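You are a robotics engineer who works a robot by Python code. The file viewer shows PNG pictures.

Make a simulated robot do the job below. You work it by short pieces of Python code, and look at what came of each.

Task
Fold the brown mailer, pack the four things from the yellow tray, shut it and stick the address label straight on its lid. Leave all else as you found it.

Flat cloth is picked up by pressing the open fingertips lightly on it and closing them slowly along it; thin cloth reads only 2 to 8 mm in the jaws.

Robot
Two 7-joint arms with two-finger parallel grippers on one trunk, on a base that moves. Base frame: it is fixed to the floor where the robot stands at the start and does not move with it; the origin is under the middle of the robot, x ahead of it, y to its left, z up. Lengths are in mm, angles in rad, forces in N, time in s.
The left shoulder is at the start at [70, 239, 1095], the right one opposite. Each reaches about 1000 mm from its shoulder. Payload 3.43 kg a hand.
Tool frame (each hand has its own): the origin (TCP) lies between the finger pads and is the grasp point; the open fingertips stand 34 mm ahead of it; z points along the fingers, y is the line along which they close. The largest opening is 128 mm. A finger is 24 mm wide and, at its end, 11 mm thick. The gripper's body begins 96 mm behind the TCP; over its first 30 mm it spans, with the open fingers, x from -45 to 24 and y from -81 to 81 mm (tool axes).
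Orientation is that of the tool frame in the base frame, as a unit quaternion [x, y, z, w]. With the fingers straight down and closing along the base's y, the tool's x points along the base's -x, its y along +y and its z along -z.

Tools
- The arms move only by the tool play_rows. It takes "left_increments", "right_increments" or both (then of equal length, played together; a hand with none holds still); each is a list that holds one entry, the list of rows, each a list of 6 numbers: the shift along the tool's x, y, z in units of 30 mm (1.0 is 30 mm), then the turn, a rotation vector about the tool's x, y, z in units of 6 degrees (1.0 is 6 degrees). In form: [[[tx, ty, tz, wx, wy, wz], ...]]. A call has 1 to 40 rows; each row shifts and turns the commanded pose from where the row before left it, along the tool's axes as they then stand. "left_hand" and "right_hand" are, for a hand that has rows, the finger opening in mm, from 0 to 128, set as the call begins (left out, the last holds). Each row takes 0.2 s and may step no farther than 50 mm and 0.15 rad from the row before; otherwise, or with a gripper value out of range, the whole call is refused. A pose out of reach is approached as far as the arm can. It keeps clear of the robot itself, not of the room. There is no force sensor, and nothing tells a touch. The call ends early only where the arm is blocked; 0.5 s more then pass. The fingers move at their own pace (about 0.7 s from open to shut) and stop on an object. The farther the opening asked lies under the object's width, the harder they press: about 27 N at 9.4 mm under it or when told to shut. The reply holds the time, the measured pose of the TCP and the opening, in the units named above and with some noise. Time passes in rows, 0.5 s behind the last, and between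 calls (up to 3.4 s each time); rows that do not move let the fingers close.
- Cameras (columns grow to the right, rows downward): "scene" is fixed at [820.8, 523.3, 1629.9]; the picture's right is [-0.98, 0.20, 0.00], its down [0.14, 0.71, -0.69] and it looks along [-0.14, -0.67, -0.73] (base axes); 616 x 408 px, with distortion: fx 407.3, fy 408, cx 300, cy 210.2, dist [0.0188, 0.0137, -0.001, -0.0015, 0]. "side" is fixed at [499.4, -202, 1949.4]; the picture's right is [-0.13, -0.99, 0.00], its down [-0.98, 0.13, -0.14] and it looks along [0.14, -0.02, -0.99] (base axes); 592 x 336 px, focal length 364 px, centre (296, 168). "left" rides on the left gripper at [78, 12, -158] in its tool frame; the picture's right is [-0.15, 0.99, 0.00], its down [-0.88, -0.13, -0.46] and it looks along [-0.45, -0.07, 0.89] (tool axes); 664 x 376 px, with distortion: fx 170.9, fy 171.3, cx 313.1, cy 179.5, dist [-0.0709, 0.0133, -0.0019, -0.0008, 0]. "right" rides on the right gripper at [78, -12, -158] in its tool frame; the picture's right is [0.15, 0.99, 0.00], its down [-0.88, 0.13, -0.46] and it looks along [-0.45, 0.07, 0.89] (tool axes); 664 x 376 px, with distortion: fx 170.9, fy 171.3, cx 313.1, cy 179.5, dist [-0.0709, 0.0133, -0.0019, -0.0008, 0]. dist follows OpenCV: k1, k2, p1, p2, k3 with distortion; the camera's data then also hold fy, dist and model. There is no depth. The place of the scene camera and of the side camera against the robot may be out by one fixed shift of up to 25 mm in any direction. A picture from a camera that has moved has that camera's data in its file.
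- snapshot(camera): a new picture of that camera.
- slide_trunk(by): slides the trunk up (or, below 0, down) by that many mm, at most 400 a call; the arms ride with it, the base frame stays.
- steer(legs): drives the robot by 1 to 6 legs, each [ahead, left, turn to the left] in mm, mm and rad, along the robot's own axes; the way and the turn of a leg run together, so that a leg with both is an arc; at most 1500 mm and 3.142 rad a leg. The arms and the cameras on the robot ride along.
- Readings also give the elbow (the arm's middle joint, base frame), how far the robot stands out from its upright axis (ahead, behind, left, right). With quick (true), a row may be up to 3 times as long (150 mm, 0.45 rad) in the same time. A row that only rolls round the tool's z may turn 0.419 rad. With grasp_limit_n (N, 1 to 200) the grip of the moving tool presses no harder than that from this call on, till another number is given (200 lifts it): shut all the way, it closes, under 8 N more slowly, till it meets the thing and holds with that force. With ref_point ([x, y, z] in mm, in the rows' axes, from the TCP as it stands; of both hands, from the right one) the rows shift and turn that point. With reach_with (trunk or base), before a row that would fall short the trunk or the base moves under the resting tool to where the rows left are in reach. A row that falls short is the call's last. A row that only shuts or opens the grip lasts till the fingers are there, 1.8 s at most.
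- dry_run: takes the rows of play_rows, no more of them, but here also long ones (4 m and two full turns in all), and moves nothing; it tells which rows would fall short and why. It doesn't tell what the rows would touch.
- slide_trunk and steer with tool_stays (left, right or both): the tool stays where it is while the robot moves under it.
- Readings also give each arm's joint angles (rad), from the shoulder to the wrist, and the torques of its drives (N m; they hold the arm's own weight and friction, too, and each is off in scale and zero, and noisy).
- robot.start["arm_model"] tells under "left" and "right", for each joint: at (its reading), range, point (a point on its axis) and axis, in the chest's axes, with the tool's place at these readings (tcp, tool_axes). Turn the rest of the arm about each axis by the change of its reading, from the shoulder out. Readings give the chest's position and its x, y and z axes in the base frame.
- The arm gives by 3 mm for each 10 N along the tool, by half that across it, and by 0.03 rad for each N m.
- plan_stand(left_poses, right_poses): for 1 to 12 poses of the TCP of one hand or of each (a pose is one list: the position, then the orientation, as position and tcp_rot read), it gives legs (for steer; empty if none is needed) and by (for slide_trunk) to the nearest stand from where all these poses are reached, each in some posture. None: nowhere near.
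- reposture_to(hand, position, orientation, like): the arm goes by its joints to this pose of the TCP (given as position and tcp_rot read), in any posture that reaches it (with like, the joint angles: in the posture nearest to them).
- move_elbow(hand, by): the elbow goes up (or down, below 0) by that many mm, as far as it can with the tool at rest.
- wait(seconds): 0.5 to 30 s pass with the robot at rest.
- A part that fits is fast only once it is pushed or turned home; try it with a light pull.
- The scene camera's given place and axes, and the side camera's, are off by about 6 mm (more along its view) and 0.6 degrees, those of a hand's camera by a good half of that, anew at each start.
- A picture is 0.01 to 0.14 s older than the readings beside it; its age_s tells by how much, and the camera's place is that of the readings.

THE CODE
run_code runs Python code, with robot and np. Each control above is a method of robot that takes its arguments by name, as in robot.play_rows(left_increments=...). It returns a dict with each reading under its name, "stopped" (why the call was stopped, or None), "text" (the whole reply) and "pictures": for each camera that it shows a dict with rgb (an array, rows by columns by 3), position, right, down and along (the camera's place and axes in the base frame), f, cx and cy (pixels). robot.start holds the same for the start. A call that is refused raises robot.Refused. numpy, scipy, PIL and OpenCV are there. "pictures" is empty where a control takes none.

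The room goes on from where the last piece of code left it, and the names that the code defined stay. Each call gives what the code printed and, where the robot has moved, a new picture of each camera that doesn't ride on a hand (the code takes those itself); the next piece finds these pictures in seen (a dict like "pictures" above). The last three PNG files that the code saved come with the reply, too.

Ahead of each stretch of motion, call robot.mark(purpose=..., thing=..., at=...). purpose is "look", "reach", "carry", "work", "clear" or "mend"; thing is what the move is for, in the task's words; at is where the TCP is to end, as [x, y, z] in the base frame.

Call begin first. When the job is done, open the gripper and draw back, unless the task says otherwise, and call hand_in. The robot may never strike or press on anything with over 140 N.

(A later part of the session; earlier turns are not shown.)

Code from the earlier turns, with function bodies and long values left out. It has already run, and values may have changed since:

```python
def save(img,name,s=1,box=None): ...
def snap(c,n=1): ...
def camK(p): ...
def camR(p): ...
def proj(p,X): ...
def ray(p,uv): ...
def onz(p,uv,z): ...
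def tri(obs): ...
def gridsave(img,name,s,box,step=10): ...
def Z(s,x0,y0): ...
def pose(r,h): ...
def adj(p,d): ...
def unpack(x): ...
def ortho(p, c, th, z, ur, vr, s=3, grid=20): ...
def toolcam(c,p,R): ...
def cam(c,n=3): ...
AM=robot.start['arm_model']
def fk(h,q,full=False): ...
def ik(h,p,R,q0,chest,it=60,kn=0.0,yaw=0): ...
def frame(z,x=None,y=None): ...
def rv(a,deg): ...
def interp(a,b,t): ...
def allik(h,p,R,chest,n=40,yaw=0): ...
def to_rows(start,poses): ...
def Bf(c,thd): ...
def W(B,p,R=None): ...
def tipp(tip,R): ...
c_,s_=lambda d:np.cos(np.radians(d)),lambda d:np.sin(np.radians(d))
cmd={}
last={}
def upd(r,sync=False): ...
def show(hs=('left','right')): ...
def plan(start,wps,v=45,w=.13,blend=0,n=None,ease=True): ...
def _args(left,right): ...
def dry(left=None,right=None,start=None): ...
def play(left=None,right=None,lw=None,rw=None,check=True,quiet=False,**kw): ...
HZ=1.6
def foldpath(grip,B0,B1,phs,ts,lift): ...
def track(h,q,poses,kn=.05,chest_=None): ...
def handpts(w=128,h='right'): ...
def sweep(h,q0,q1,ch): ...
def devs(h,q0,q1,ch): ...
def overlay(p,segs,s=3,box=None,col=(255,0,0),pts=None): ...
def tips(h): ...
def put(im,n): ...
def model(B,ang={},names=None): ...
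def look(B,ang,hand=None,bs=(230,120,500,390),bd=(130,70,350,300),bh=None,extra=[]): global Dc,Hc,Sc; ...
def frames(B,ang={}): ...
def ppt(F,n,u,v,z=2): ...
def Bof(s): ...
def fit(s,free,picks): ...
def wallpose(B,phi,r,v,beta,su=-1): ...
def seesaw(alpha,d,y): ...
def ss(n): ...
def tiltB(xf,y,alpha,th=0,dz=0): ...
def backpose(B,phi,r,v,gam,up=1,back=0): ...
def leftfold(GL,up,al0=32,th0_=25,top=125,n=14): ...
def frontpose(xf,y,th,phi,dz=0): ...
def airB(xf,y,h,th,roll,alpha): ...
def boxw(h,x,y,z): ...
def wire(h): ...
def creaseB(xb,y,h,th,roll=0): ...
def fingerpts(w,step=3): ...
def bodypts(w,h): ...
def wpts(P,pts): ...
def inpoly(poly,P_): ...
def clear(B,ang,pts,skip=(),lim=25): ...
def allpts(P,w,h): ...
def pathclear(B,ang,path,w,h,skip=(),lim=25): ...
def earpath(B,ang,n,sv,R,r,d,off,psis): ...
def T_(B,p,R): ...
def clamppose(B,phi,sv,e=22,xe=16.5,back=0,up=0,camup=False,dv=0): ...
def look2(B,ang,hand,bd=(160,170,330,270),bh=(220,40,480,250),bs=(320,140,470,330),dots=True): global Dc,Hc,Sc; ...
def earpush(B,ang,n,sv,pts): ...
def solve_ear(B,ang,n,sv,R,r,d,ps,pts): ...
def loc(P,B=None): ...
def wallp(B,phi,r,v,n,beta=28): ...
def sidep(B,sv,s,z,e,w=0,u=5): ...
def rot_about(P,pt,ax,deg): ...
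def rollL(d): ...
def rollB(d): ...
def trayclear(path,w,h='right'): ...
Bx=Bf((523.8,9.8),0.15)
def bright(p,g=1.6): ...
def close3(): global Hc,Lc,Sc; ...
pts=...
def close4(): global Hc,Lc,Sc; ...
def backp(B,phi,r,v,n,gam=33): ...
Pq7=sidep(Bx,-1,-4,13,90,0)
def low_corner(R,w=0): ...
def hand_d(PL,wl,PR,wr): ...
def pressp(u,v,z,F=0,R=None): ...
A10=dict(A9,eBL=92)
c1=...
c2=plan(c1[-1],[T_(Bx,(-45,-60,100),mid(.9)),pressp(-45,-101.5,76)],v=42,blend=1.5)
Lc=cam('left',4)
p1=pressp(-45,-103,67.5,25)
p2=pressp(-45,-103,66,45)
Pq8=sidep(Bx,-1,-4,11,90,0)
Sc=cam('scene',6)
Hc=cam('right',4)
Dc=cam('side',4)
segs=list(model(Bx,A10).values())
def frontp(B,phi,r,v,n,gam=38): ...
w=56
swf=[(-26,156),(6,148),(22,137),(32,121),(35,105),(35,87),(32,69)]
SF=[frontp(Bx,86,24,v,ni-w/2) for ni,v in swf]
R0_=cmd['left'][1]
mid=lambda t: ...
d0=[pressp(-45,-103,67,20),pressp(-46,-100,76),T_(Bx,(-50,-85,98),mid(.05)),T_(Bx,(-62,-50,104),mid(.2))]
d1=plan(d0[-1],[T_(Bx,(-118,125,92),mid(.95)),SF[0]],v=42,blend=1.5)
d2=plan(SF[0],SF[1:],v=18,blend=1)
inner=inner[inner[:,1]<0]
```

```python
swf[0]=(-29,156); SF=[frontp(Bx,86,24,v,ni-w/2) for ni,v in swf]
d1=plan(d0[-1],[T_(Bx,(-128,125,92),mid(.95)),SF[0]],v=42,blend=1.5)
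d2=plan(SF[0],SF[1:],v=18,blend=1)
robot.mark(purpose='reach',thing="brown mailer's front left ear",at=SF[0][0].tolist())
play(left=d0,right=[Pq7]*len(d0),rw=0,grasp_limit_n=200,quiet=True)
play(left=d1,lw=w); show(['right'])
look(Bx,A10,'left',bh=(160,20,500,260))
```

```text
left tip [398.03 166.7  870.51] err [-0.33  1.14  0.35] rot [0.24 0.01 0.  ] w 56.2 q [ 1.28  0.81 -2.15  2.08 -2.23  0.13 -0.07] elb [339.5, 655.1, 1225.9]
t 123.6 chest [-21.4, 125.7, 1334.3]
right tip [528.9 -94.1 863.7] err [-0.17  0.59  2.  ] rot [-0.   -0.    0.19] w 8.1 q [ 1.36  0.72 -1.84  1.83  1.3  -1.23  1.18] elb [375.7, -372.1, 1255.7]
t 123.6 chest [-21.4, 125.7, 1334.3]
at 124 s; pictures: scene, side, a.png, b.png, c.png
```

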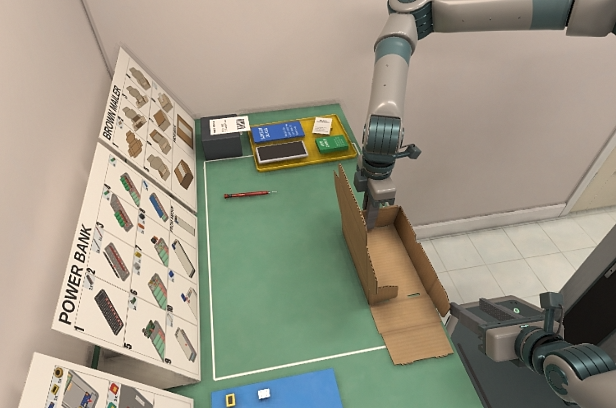

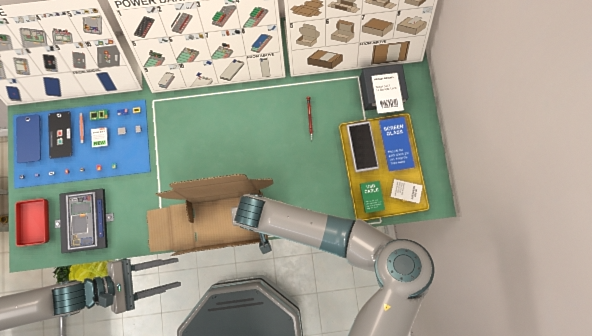

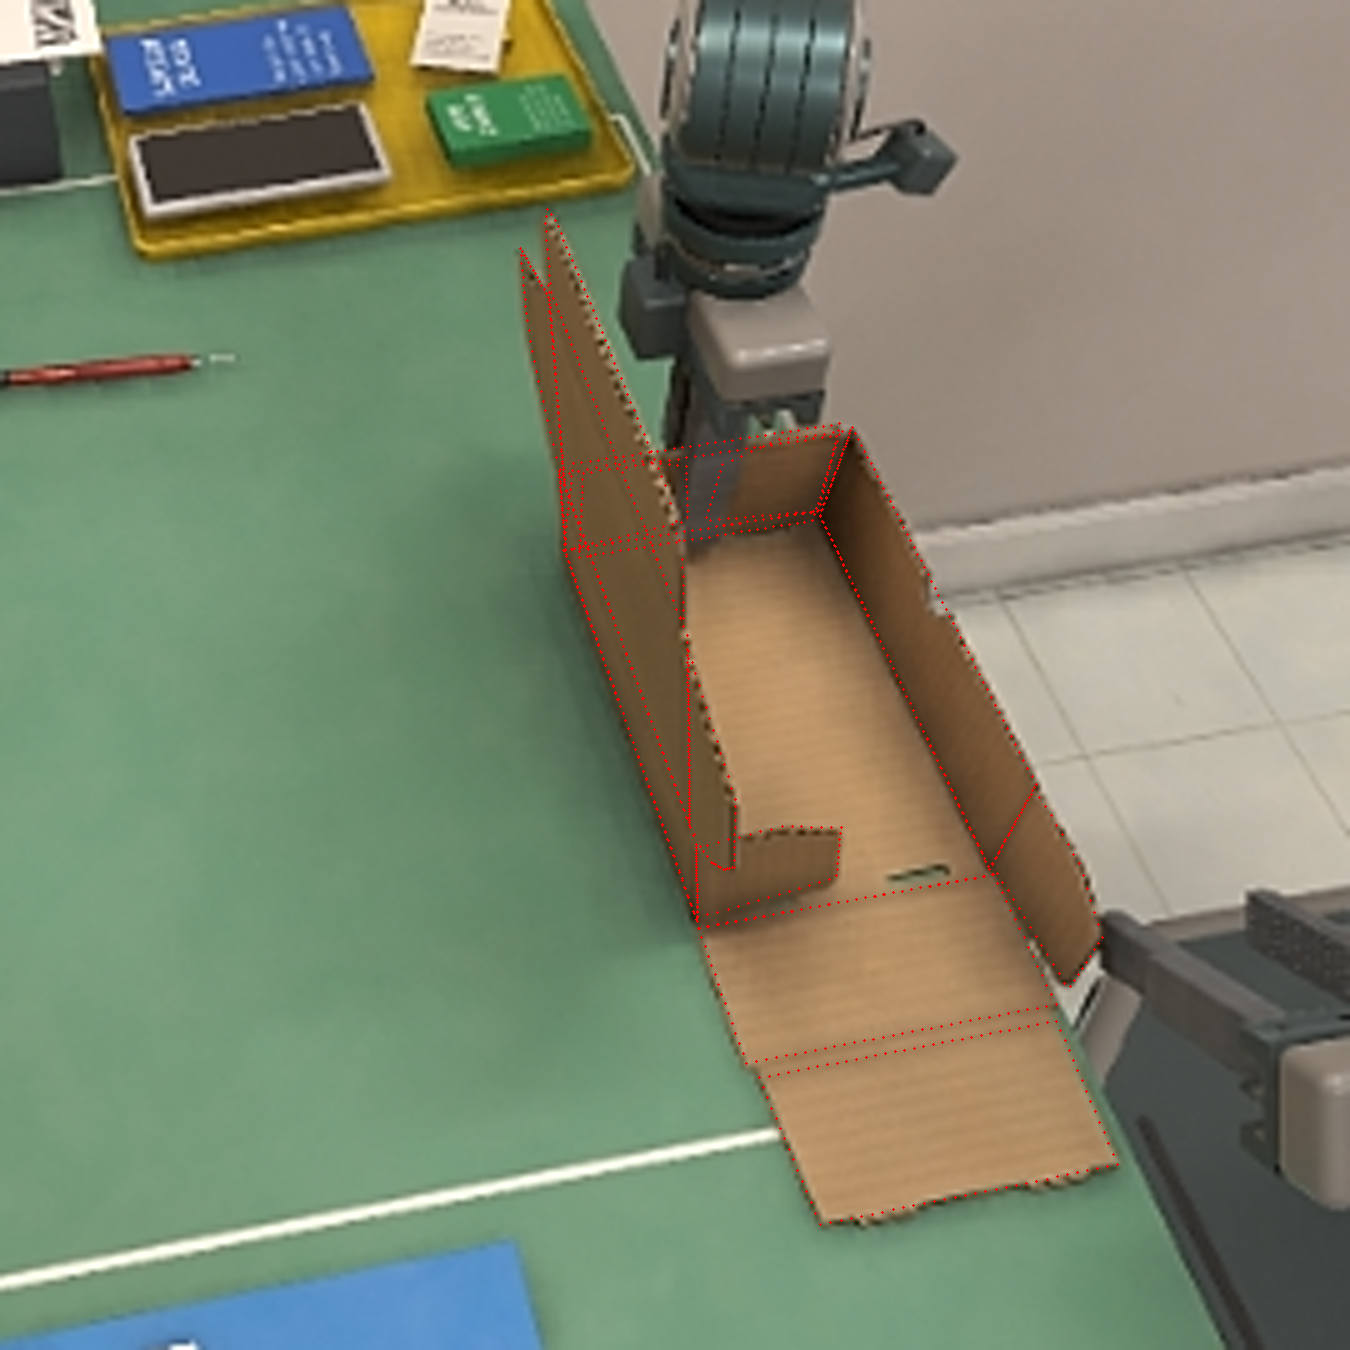

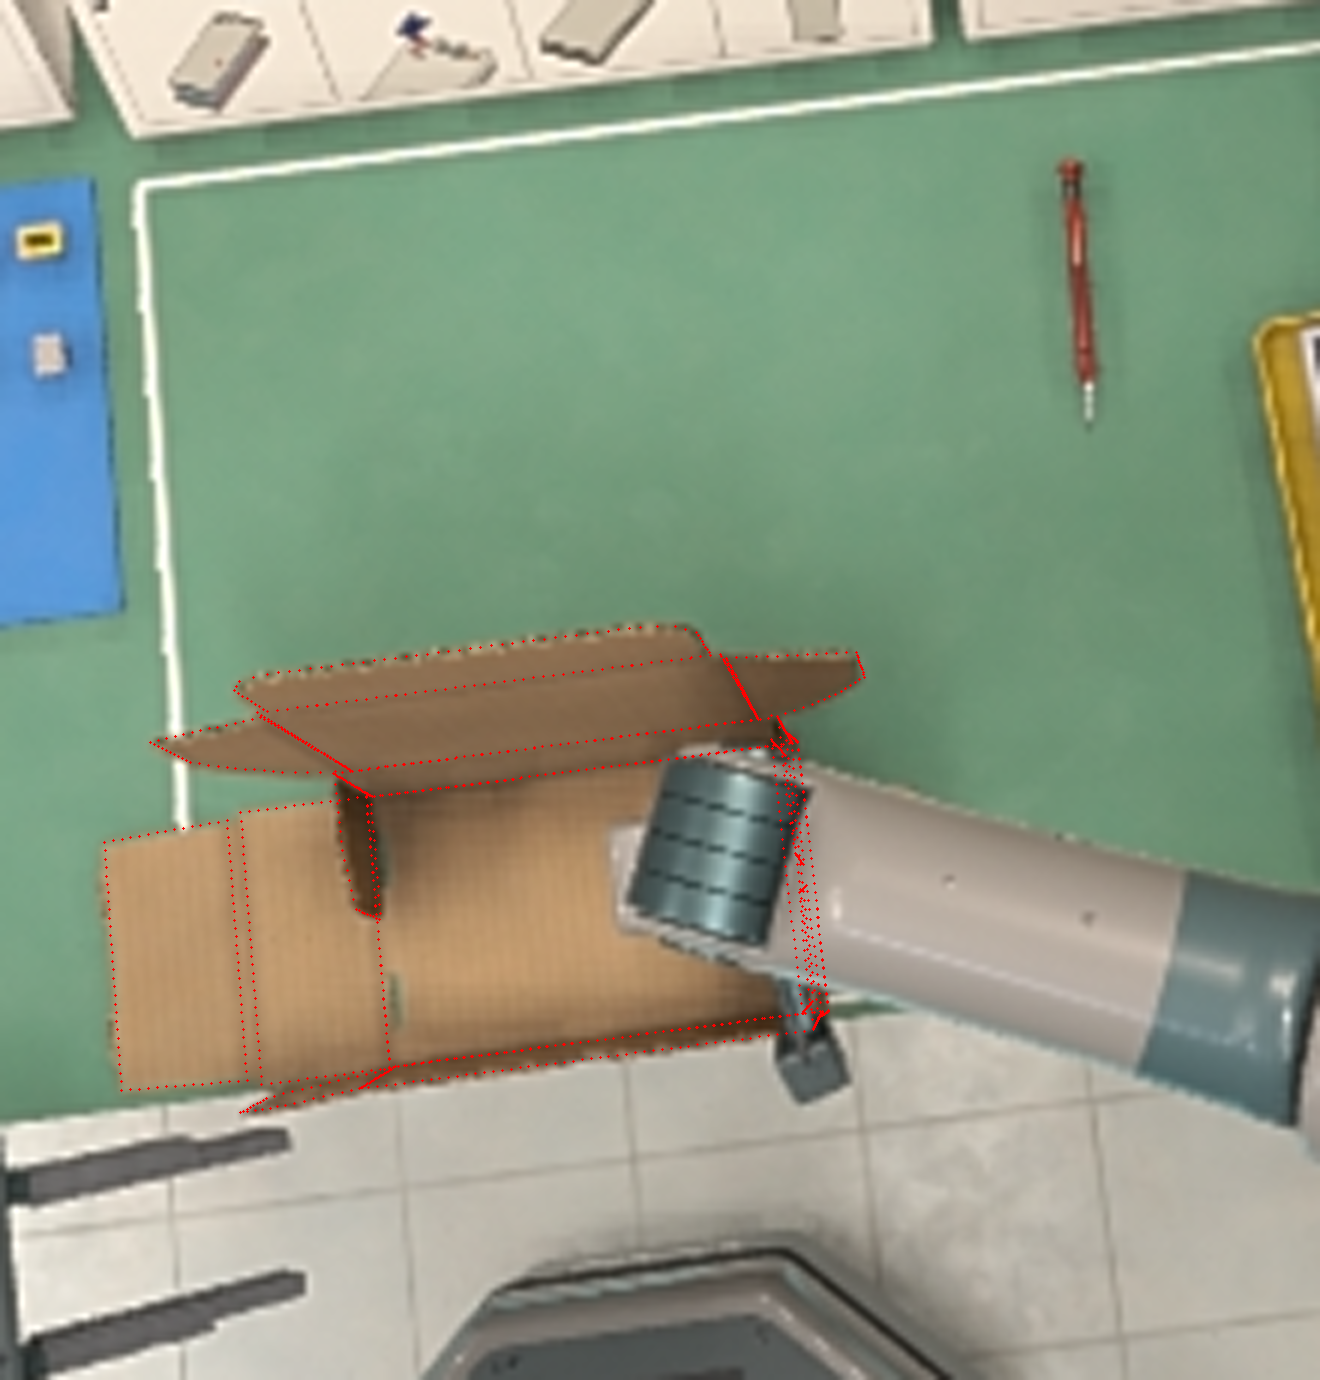

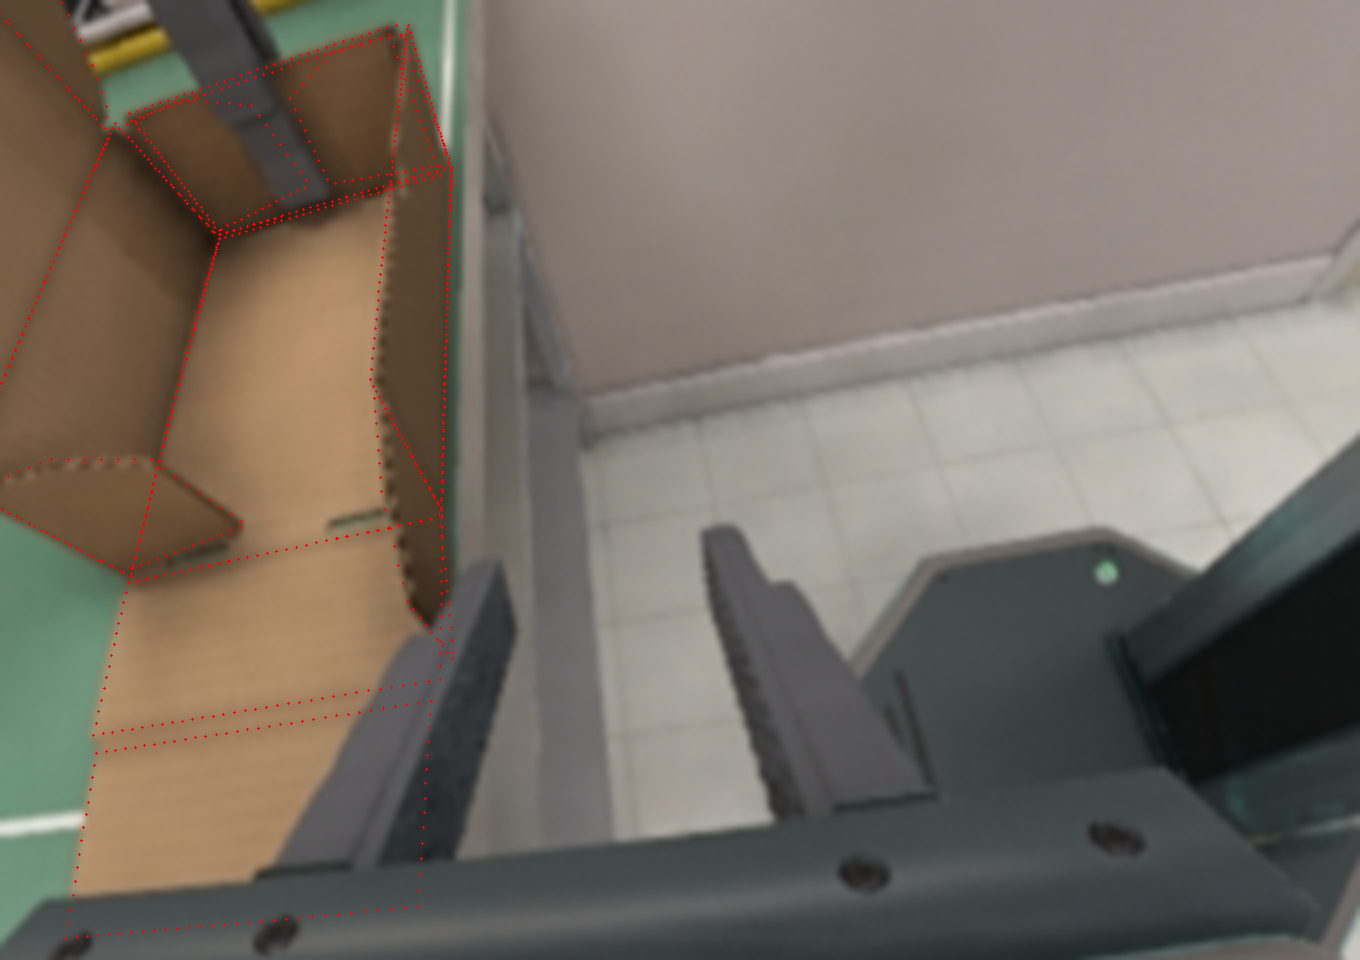

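```python
Pf=frontp(Bx,93,24,69,3.5)
robot.mark(purpose='work',thing="brown mailer's front left ear and front wall",at=Pf[0].tolist())
play(left=d2)
play(left=plan(cmd['left'],[frontp(Bx,87,24,69,3.5),Pf],n=4),lw=9); show(['right'])
A11=dict(A10,F=92,eFL=172,B=83.2)
look(Bx,A11,'right',bh=(280,60,560,240))
```

```text
left tip [459.13  81.2  874.21] err [-0.31  2.48 -0.2 ] rot [0.24 0.01 0.  ] w 56.3 q [ 1.32  0.57 -2.11  1.92 -2.17  0.14  0.04] elb [404.9, 571.5, 1224.5]
t 126.6 chest [-21.7, 125.0, 1332.8]
left tip [461.4   82.29 874.1 ] err [-0.8   3.67  0.01] rot [-0.03 -0.39  0.38] w 9.6 q [ 1.51  0.44 -2.38  1.85 -2.02 -0.11  0.12] elb [438.7, 529.8, 1284.9]
t 127.7 chest [-21.9, 124.7, 1332.8]
right tip [528.43 -94.13 862.3 ] err [-0.57  0.49  0.6 ] rot [ 0.11  0.11 -0.38] w 8.1 q [ 1.36  0.72 -1.83  1.84  1.3  -1.23  1.19] elb [374.7, -374.3, 1253.7]
t 127.7 chest [-21.9, 124.7, 1332.8]
at 128 s; pictures: scene, side, a.png, b.png, c.png
```

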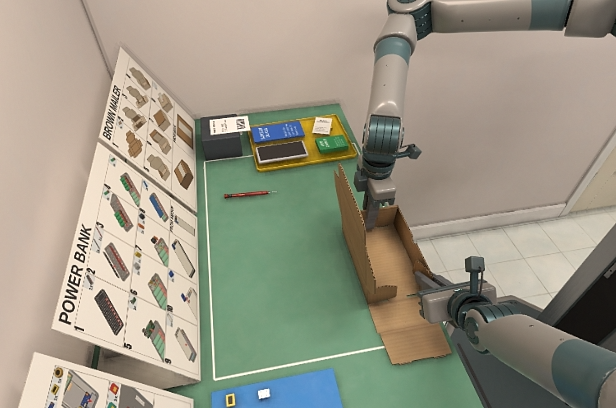

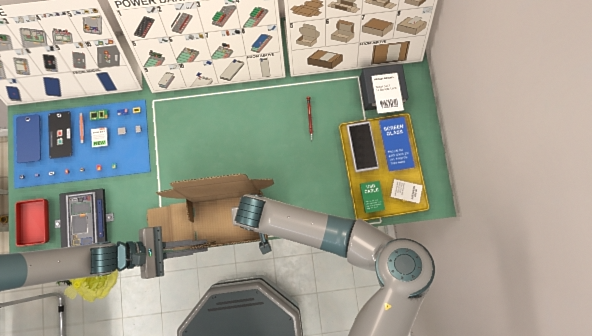

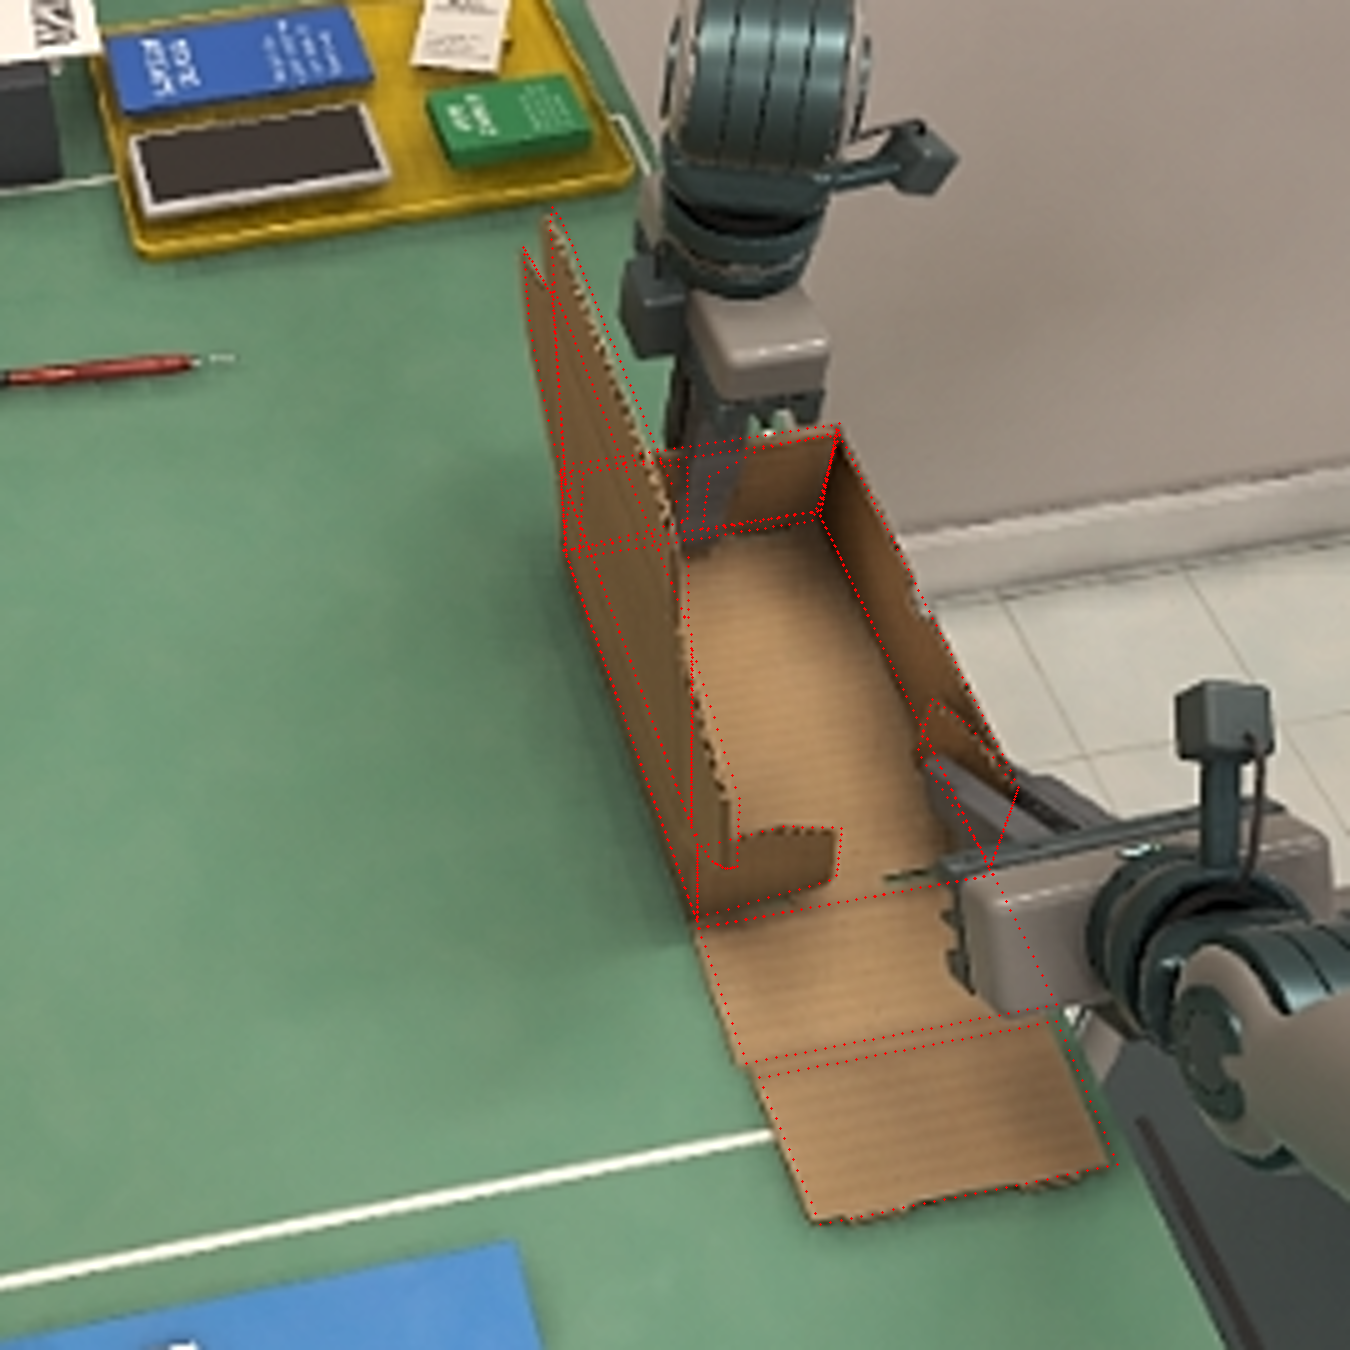

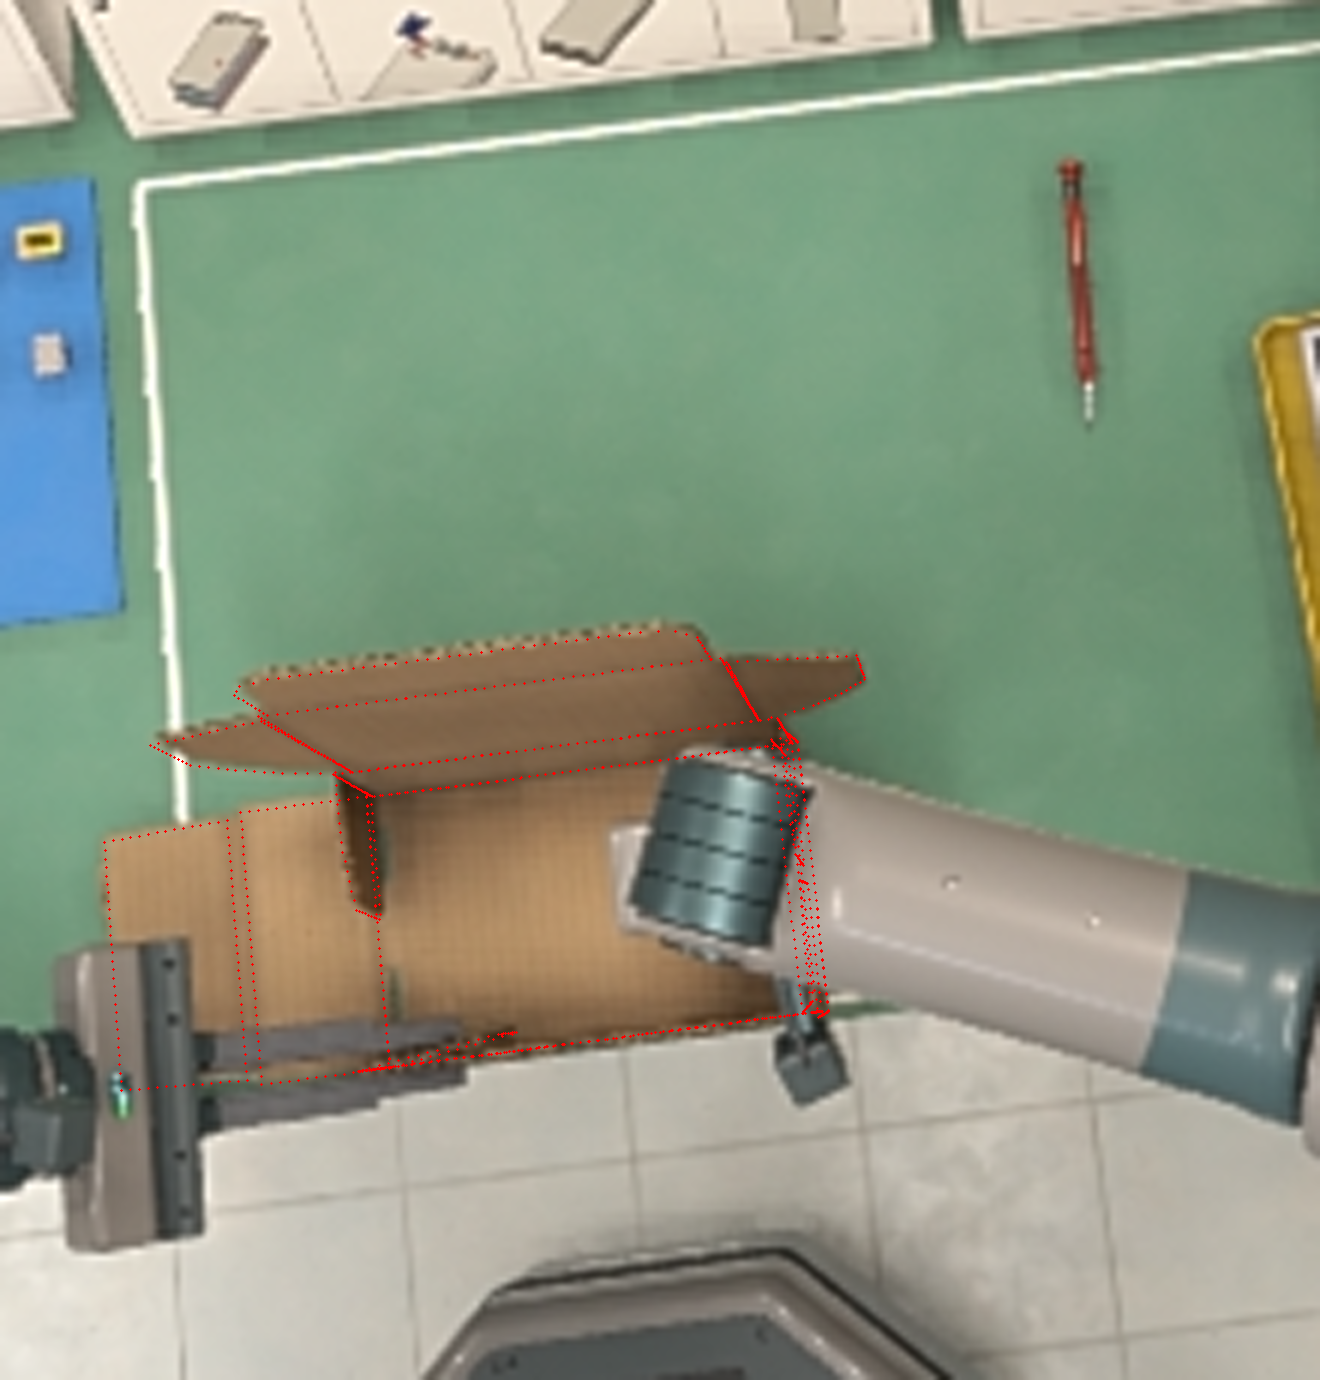

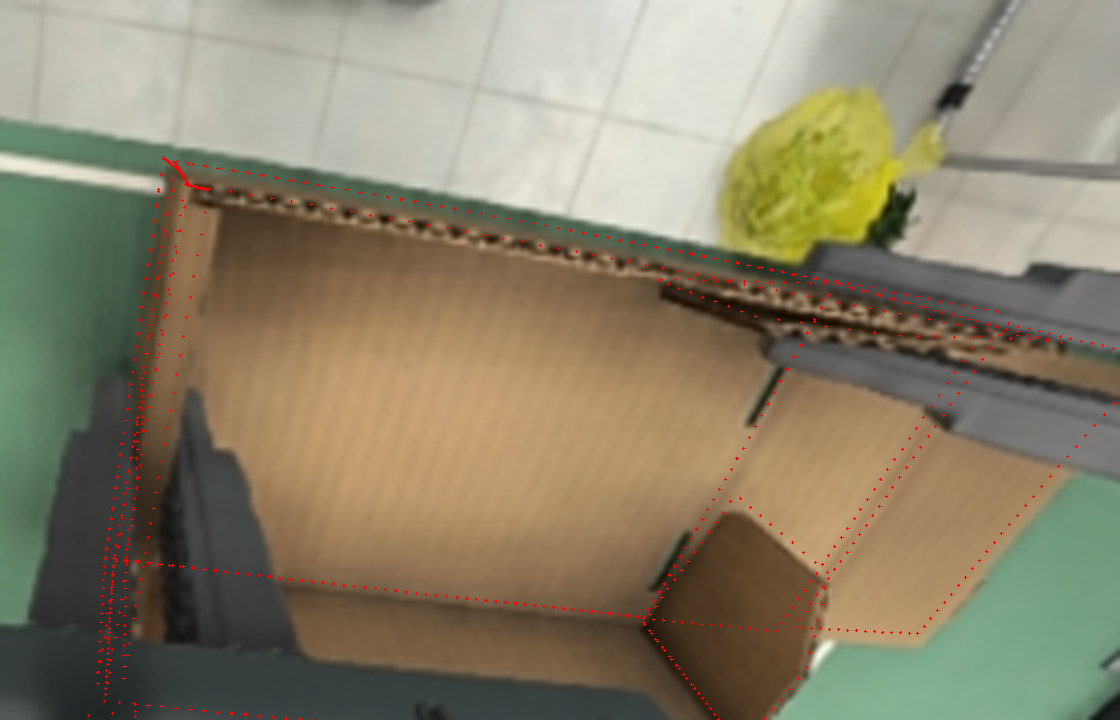

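```python
e1=plan(cmd['left'],[frontp(Bx,93,26,100,6),frontp(Bx,93,30,132,7),T_(Bx,(-25,142,34),frame([0,-c_(36),-s_(36)],x=[0,0,1]))],v=26,blend=1)
for P in e1: print(loc(P),clear(Bx,dict(A11,eFL=92),allpts(P,16,'left')))
robot.mark(purpose='reach',thing="brown mailer's back wall",at=backp(Bx,85,24,68,3.5)[0].tolist())
play(left=e1,lw=16); show(['right'])
A12=dict(A11,F=90,eFL=92)
look(Bx,A12,'right',bh=(280,60,560,240))
```

```text
[-61.1  76.7  25.8] {'base': 13.8, 'F': 2.8, 'eFL': 0.0, 'table': 15.4}
[-59.8  92.3  26.8] {'base': 14.8, 'F': 1.8, 'eFL': 0.2, 'oL': 17.2, 'table': 16.4}
[-58.6 115.7  29.2] {'base': 22.5, 'F': 2.9, 'eFL': 2.9, 'oL': 17.1, 'table': 18.7}
[-47.9 134.8  32. ] {'F': 22.0, 'eFL': 22.0, 'oL': 20.2, 'table': 21.8}
[-32.6 139.7  33.3] {'oL': 21.9, 'table': 23.5}
[-25. 142.  34.] {'oL': 22.7, 'table': 24.3}
left tip [497.41 153.18 881.69] err [-1.06  1.36 -0.88] rot [ 0.25 -0.25 -0.11] w 15.4 q [ 1.61  0.49 -2.57  1.78 -2.21 -0.34  0.27] elb [430.6, 551.4, 1325.2]
t 129.4 chest [-21.3, 126.0, 1334.8]
right tip [528.1  -94.07 862.2 ] err [-0.97  0.69  0.5 ] rot [-0.11 -0.   -0.04] w 8.1 q [ 1.37  0.72 -1.84  1.84  1.3  -1.23  1.19] elb [377.7, -372.3, 1257.8]
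t 129.4 chest [-21.3, 126.0, 1334.8]
at 129 s; pictures: scene, side, a.png, b.png, c.png
```

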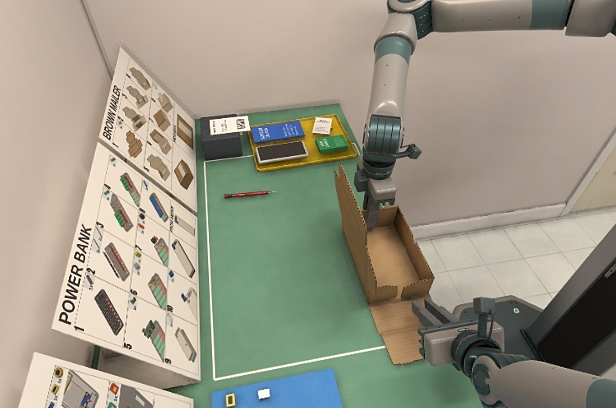

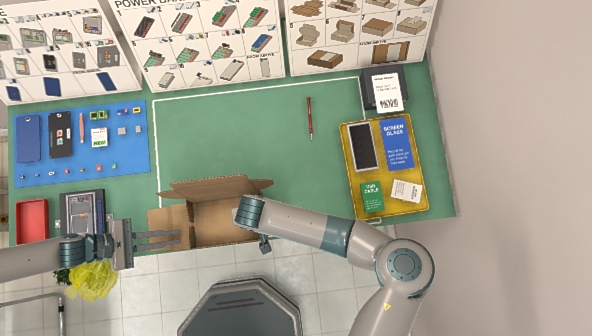

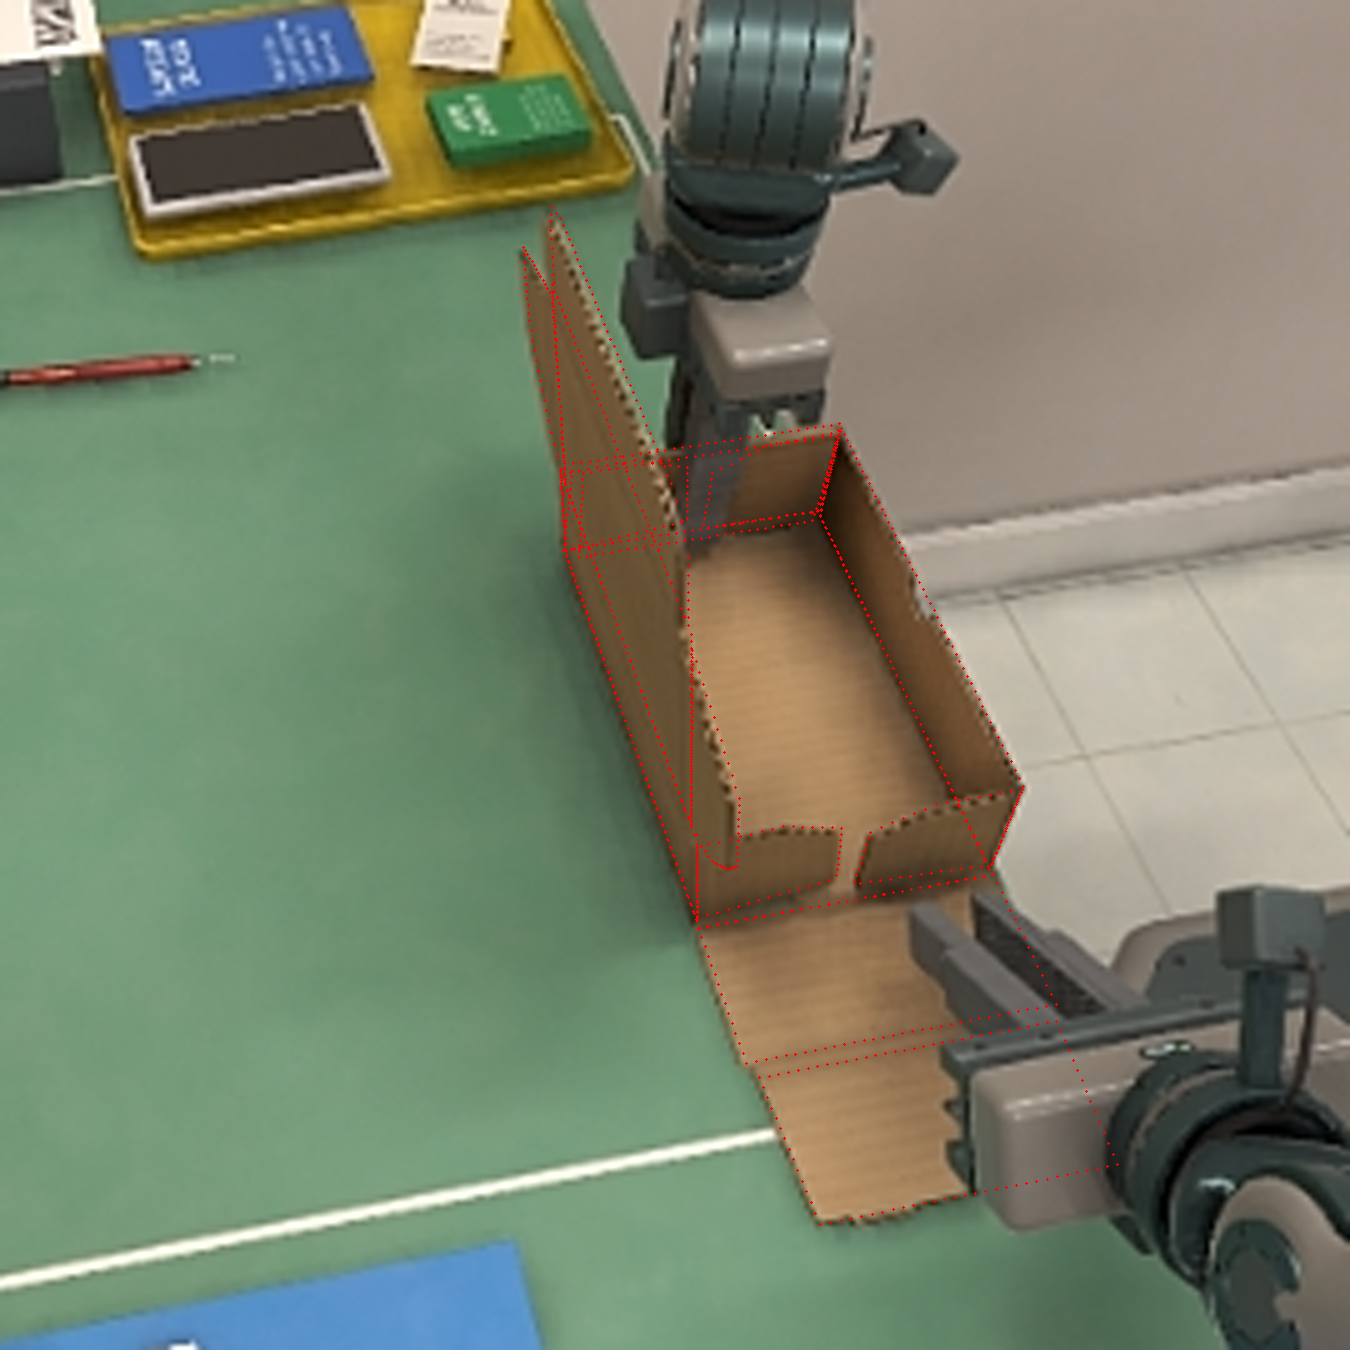

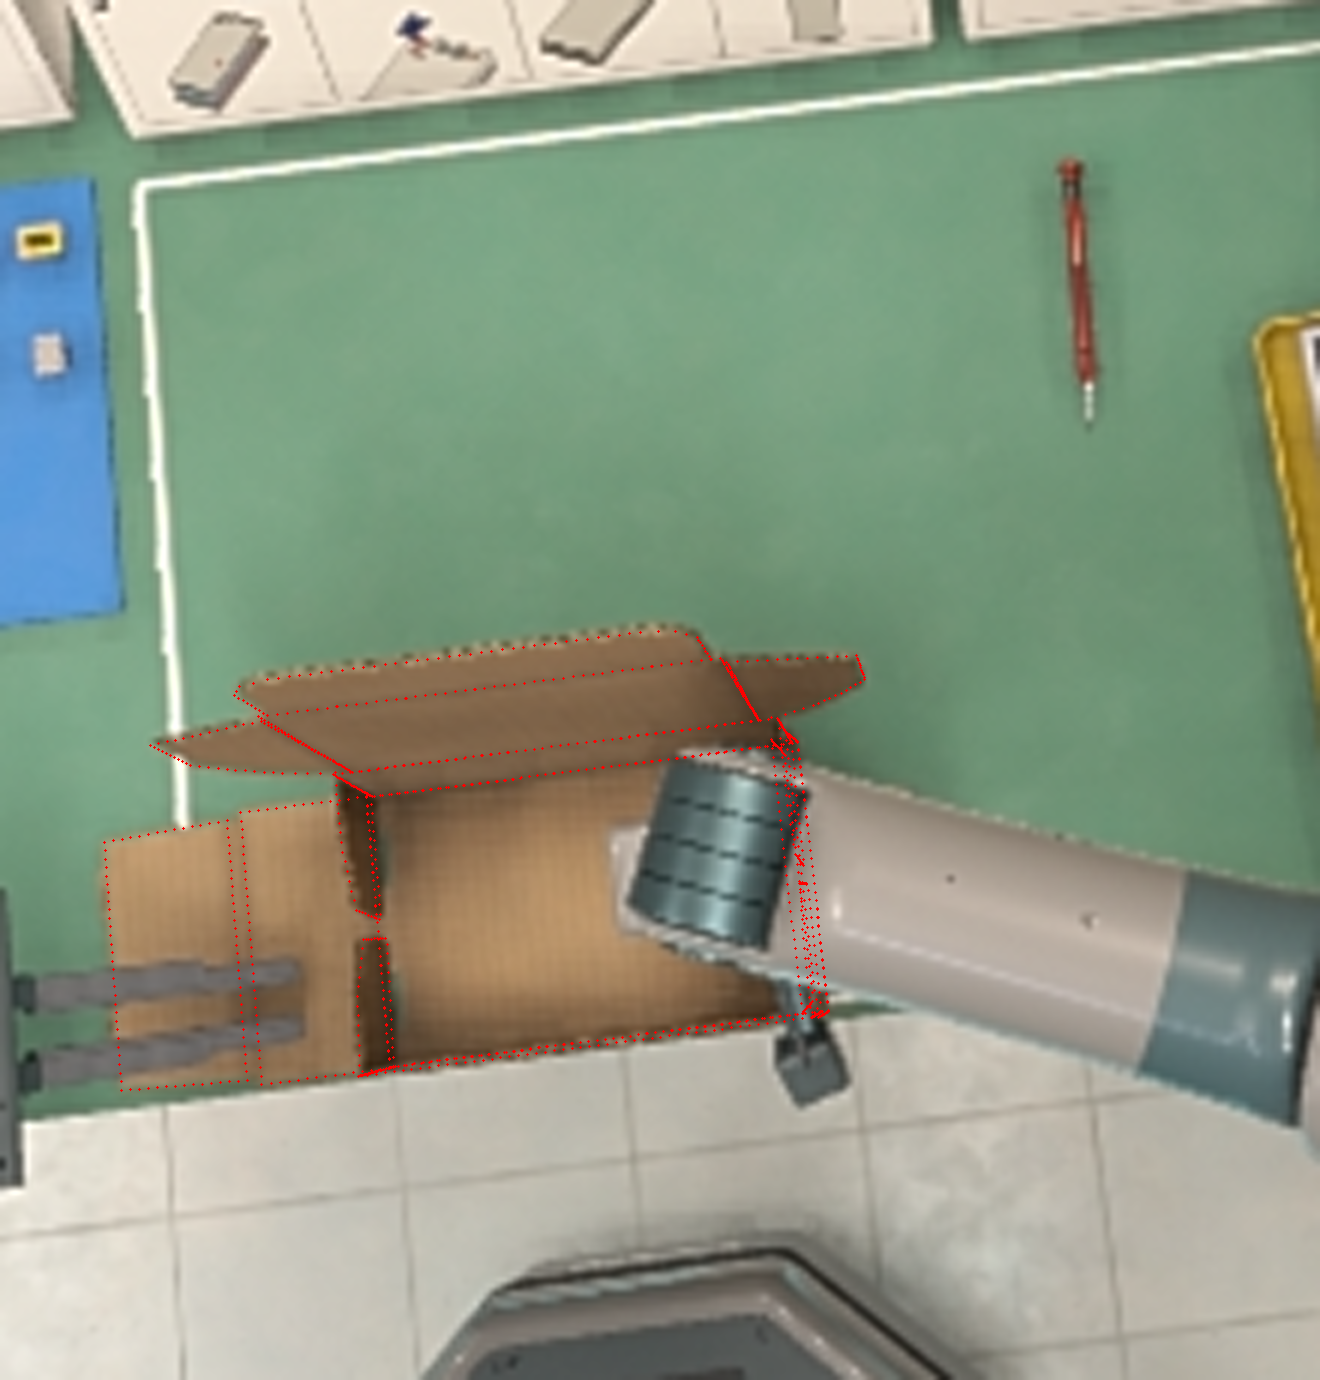

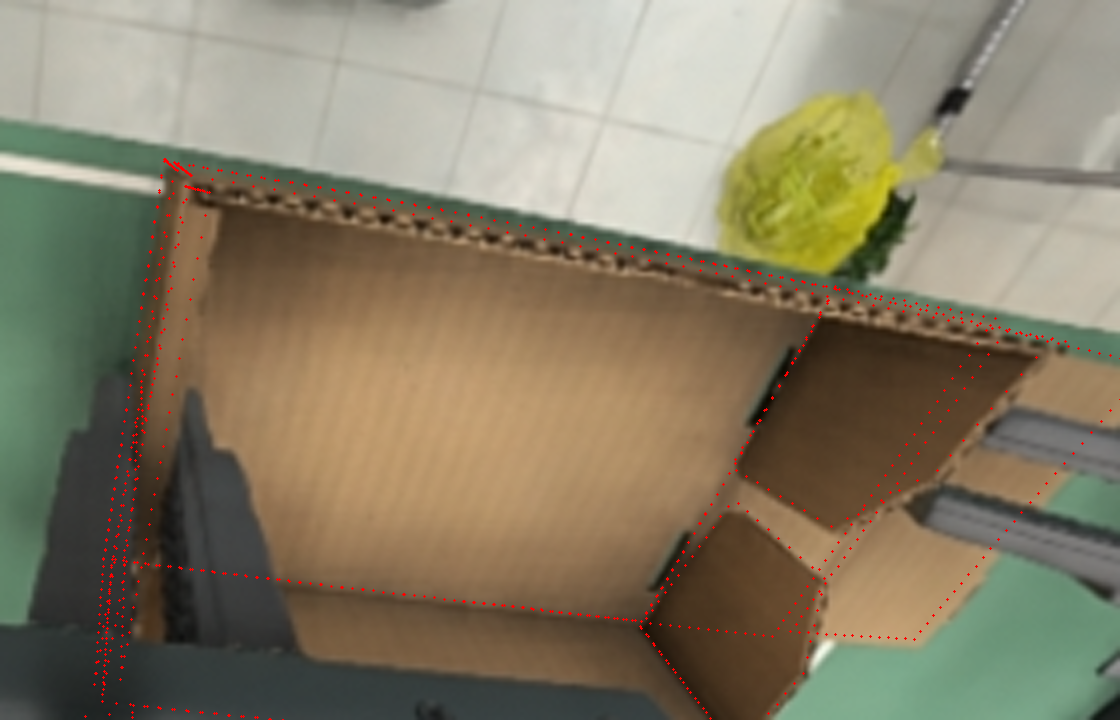

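```python
w=50
g1=plan(cmd['left'],[backp(Bx,85,26,134,10),backp(Bx,85,24,112,6),backp(Bx,85,24,68,5)],v=30,blend=1)
inner=fingerpts(w,2); inner=inner[inner[:,1]>0]
for P in g1: print(loc(P),earpush(Bx,A12,'B',1,wpts(P,inner)),clear(Bx,A12,allpts(P,w,'left'),skip=('eBL',)))
Pu=backp(Bx,91.5,24,68,3.5)
g2=plan(g1[-1],[backp(Bx,86,24,68,3.5),Pu],n=4)
print(dry(left=g1+g2))
Q,e,m,dq,EL=track('left',np.array(last['left_joint angles']),g1+g2); print(e,m,dq,Q[-1],EL[-1])
```

```text
[-15.5 141.1  33.4] None {'oL': 21.6, 'table': 23.2}
[  3.9 139.2  32. ] None {'oL': 19.5, 'table': 21.1}
[ 32.7 136.5  30.1] None {'B': 24.3, 'oL': 16.4, 'table': 18.0}
[ 58.7 126.6  27.7] (75, 49, 34) {'B': 20.1, 'oL': 18.2, 'table': 14.6}
[62.9 97.6 26. ] (117, 35, 33) {'base': 16.6, 'B': 17.9, 'oL': 17.1, 'table': 12.8}
[63.4 77.8 26. ] (139, 46, 33) {'base': 16.5, 'B': 18.0, 'lid': 20.7, 'dL': 19.3, 'table': 12.8}
[63.6 68.  25.9] (146, 54, 33) {'base': 16.5, 'B': 18.0, 'lid': 18.7, 'dL': 15.1, 'table': 12.8}
every row is in reach
0.006302376637022545 0.0 0.1529906211304931 [ 1.5   0.32 -2.44  1.42 -2.47 -0.46  0.64] [ 455.72  479.95 1281.5 ]
at 129 s; pictures: scene, side
```

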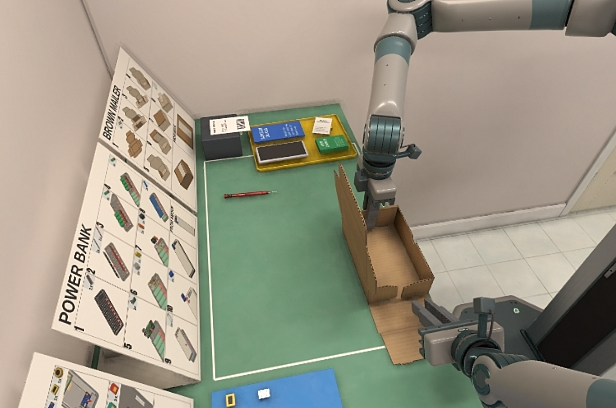

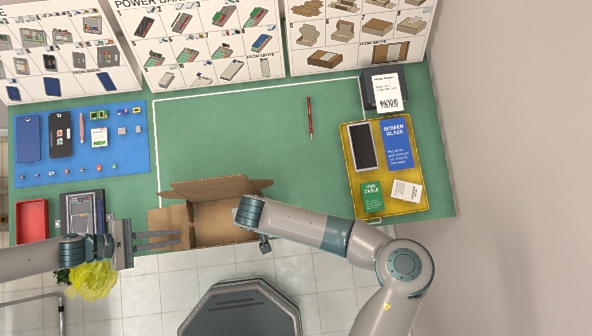

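```python
print(AM['left']['range'])
robot.mark(purpose='work',thing="brown mailer's back wall",at=Pu[0].tolist())
play(left=g1,lw=w,quiet=True)
play(left=g2,lw=5); show(['right'])
A13=dict(A12,B=91,eBL=172,F=91)
Lc=cam('left',10); Hc=cam('right',10); Sc=cam('scene',10); before=(Lc,Hc,Sc)
def close5():
    put(overlay(bright(Lc,1.3),[],14,(285,35,405,110),pts=pts),'a')
    put(overlay(bright(Hc,1.3),[],16,(305,85,365,165),pts=pts+[W(Bx,(-67,-110,64.5))]),'b')
    put(overlay(Sc,list(model(Bx,A13).values()),6,(320,150,470,365)),'c')
close5()
```

```text
[[-1.15192, 2.96706], [-0.40143, 2.56563], [-2.56563, 2.56563], [0.03491, 2.51327], [-2.86234, 2.86234], [-2.00713, 2.00713], [-3.00197, 3.00197]]
left tip [586.53  82.48 874.15] err [0.66 4.42 0.09] rot [ 0.29 -0.06 -0.31] w 8.2 q [ 1.51  0.33 -2.44  1.44 -2.48 -0.45  0.64] elb [451.0, 484.9, 1285.7]
t 133.2 chest [-20.9, 125.9, 1334.4]
right tip [528.27 -94.37 861.7 ] err [-0.87  0.39  0.  ] rot [-0.11 -0.11  0.54] w 8.1 q [ 1.37  0.72 -1.84  1.84  1.3  -1.23  1.18] elb [378.7, -377.4, 1259.1]
t 133.2 chest [-20.9, 125.9, 1334.4]
at 133 s; pictures: scene, side, a.png, b.png, c.png
```

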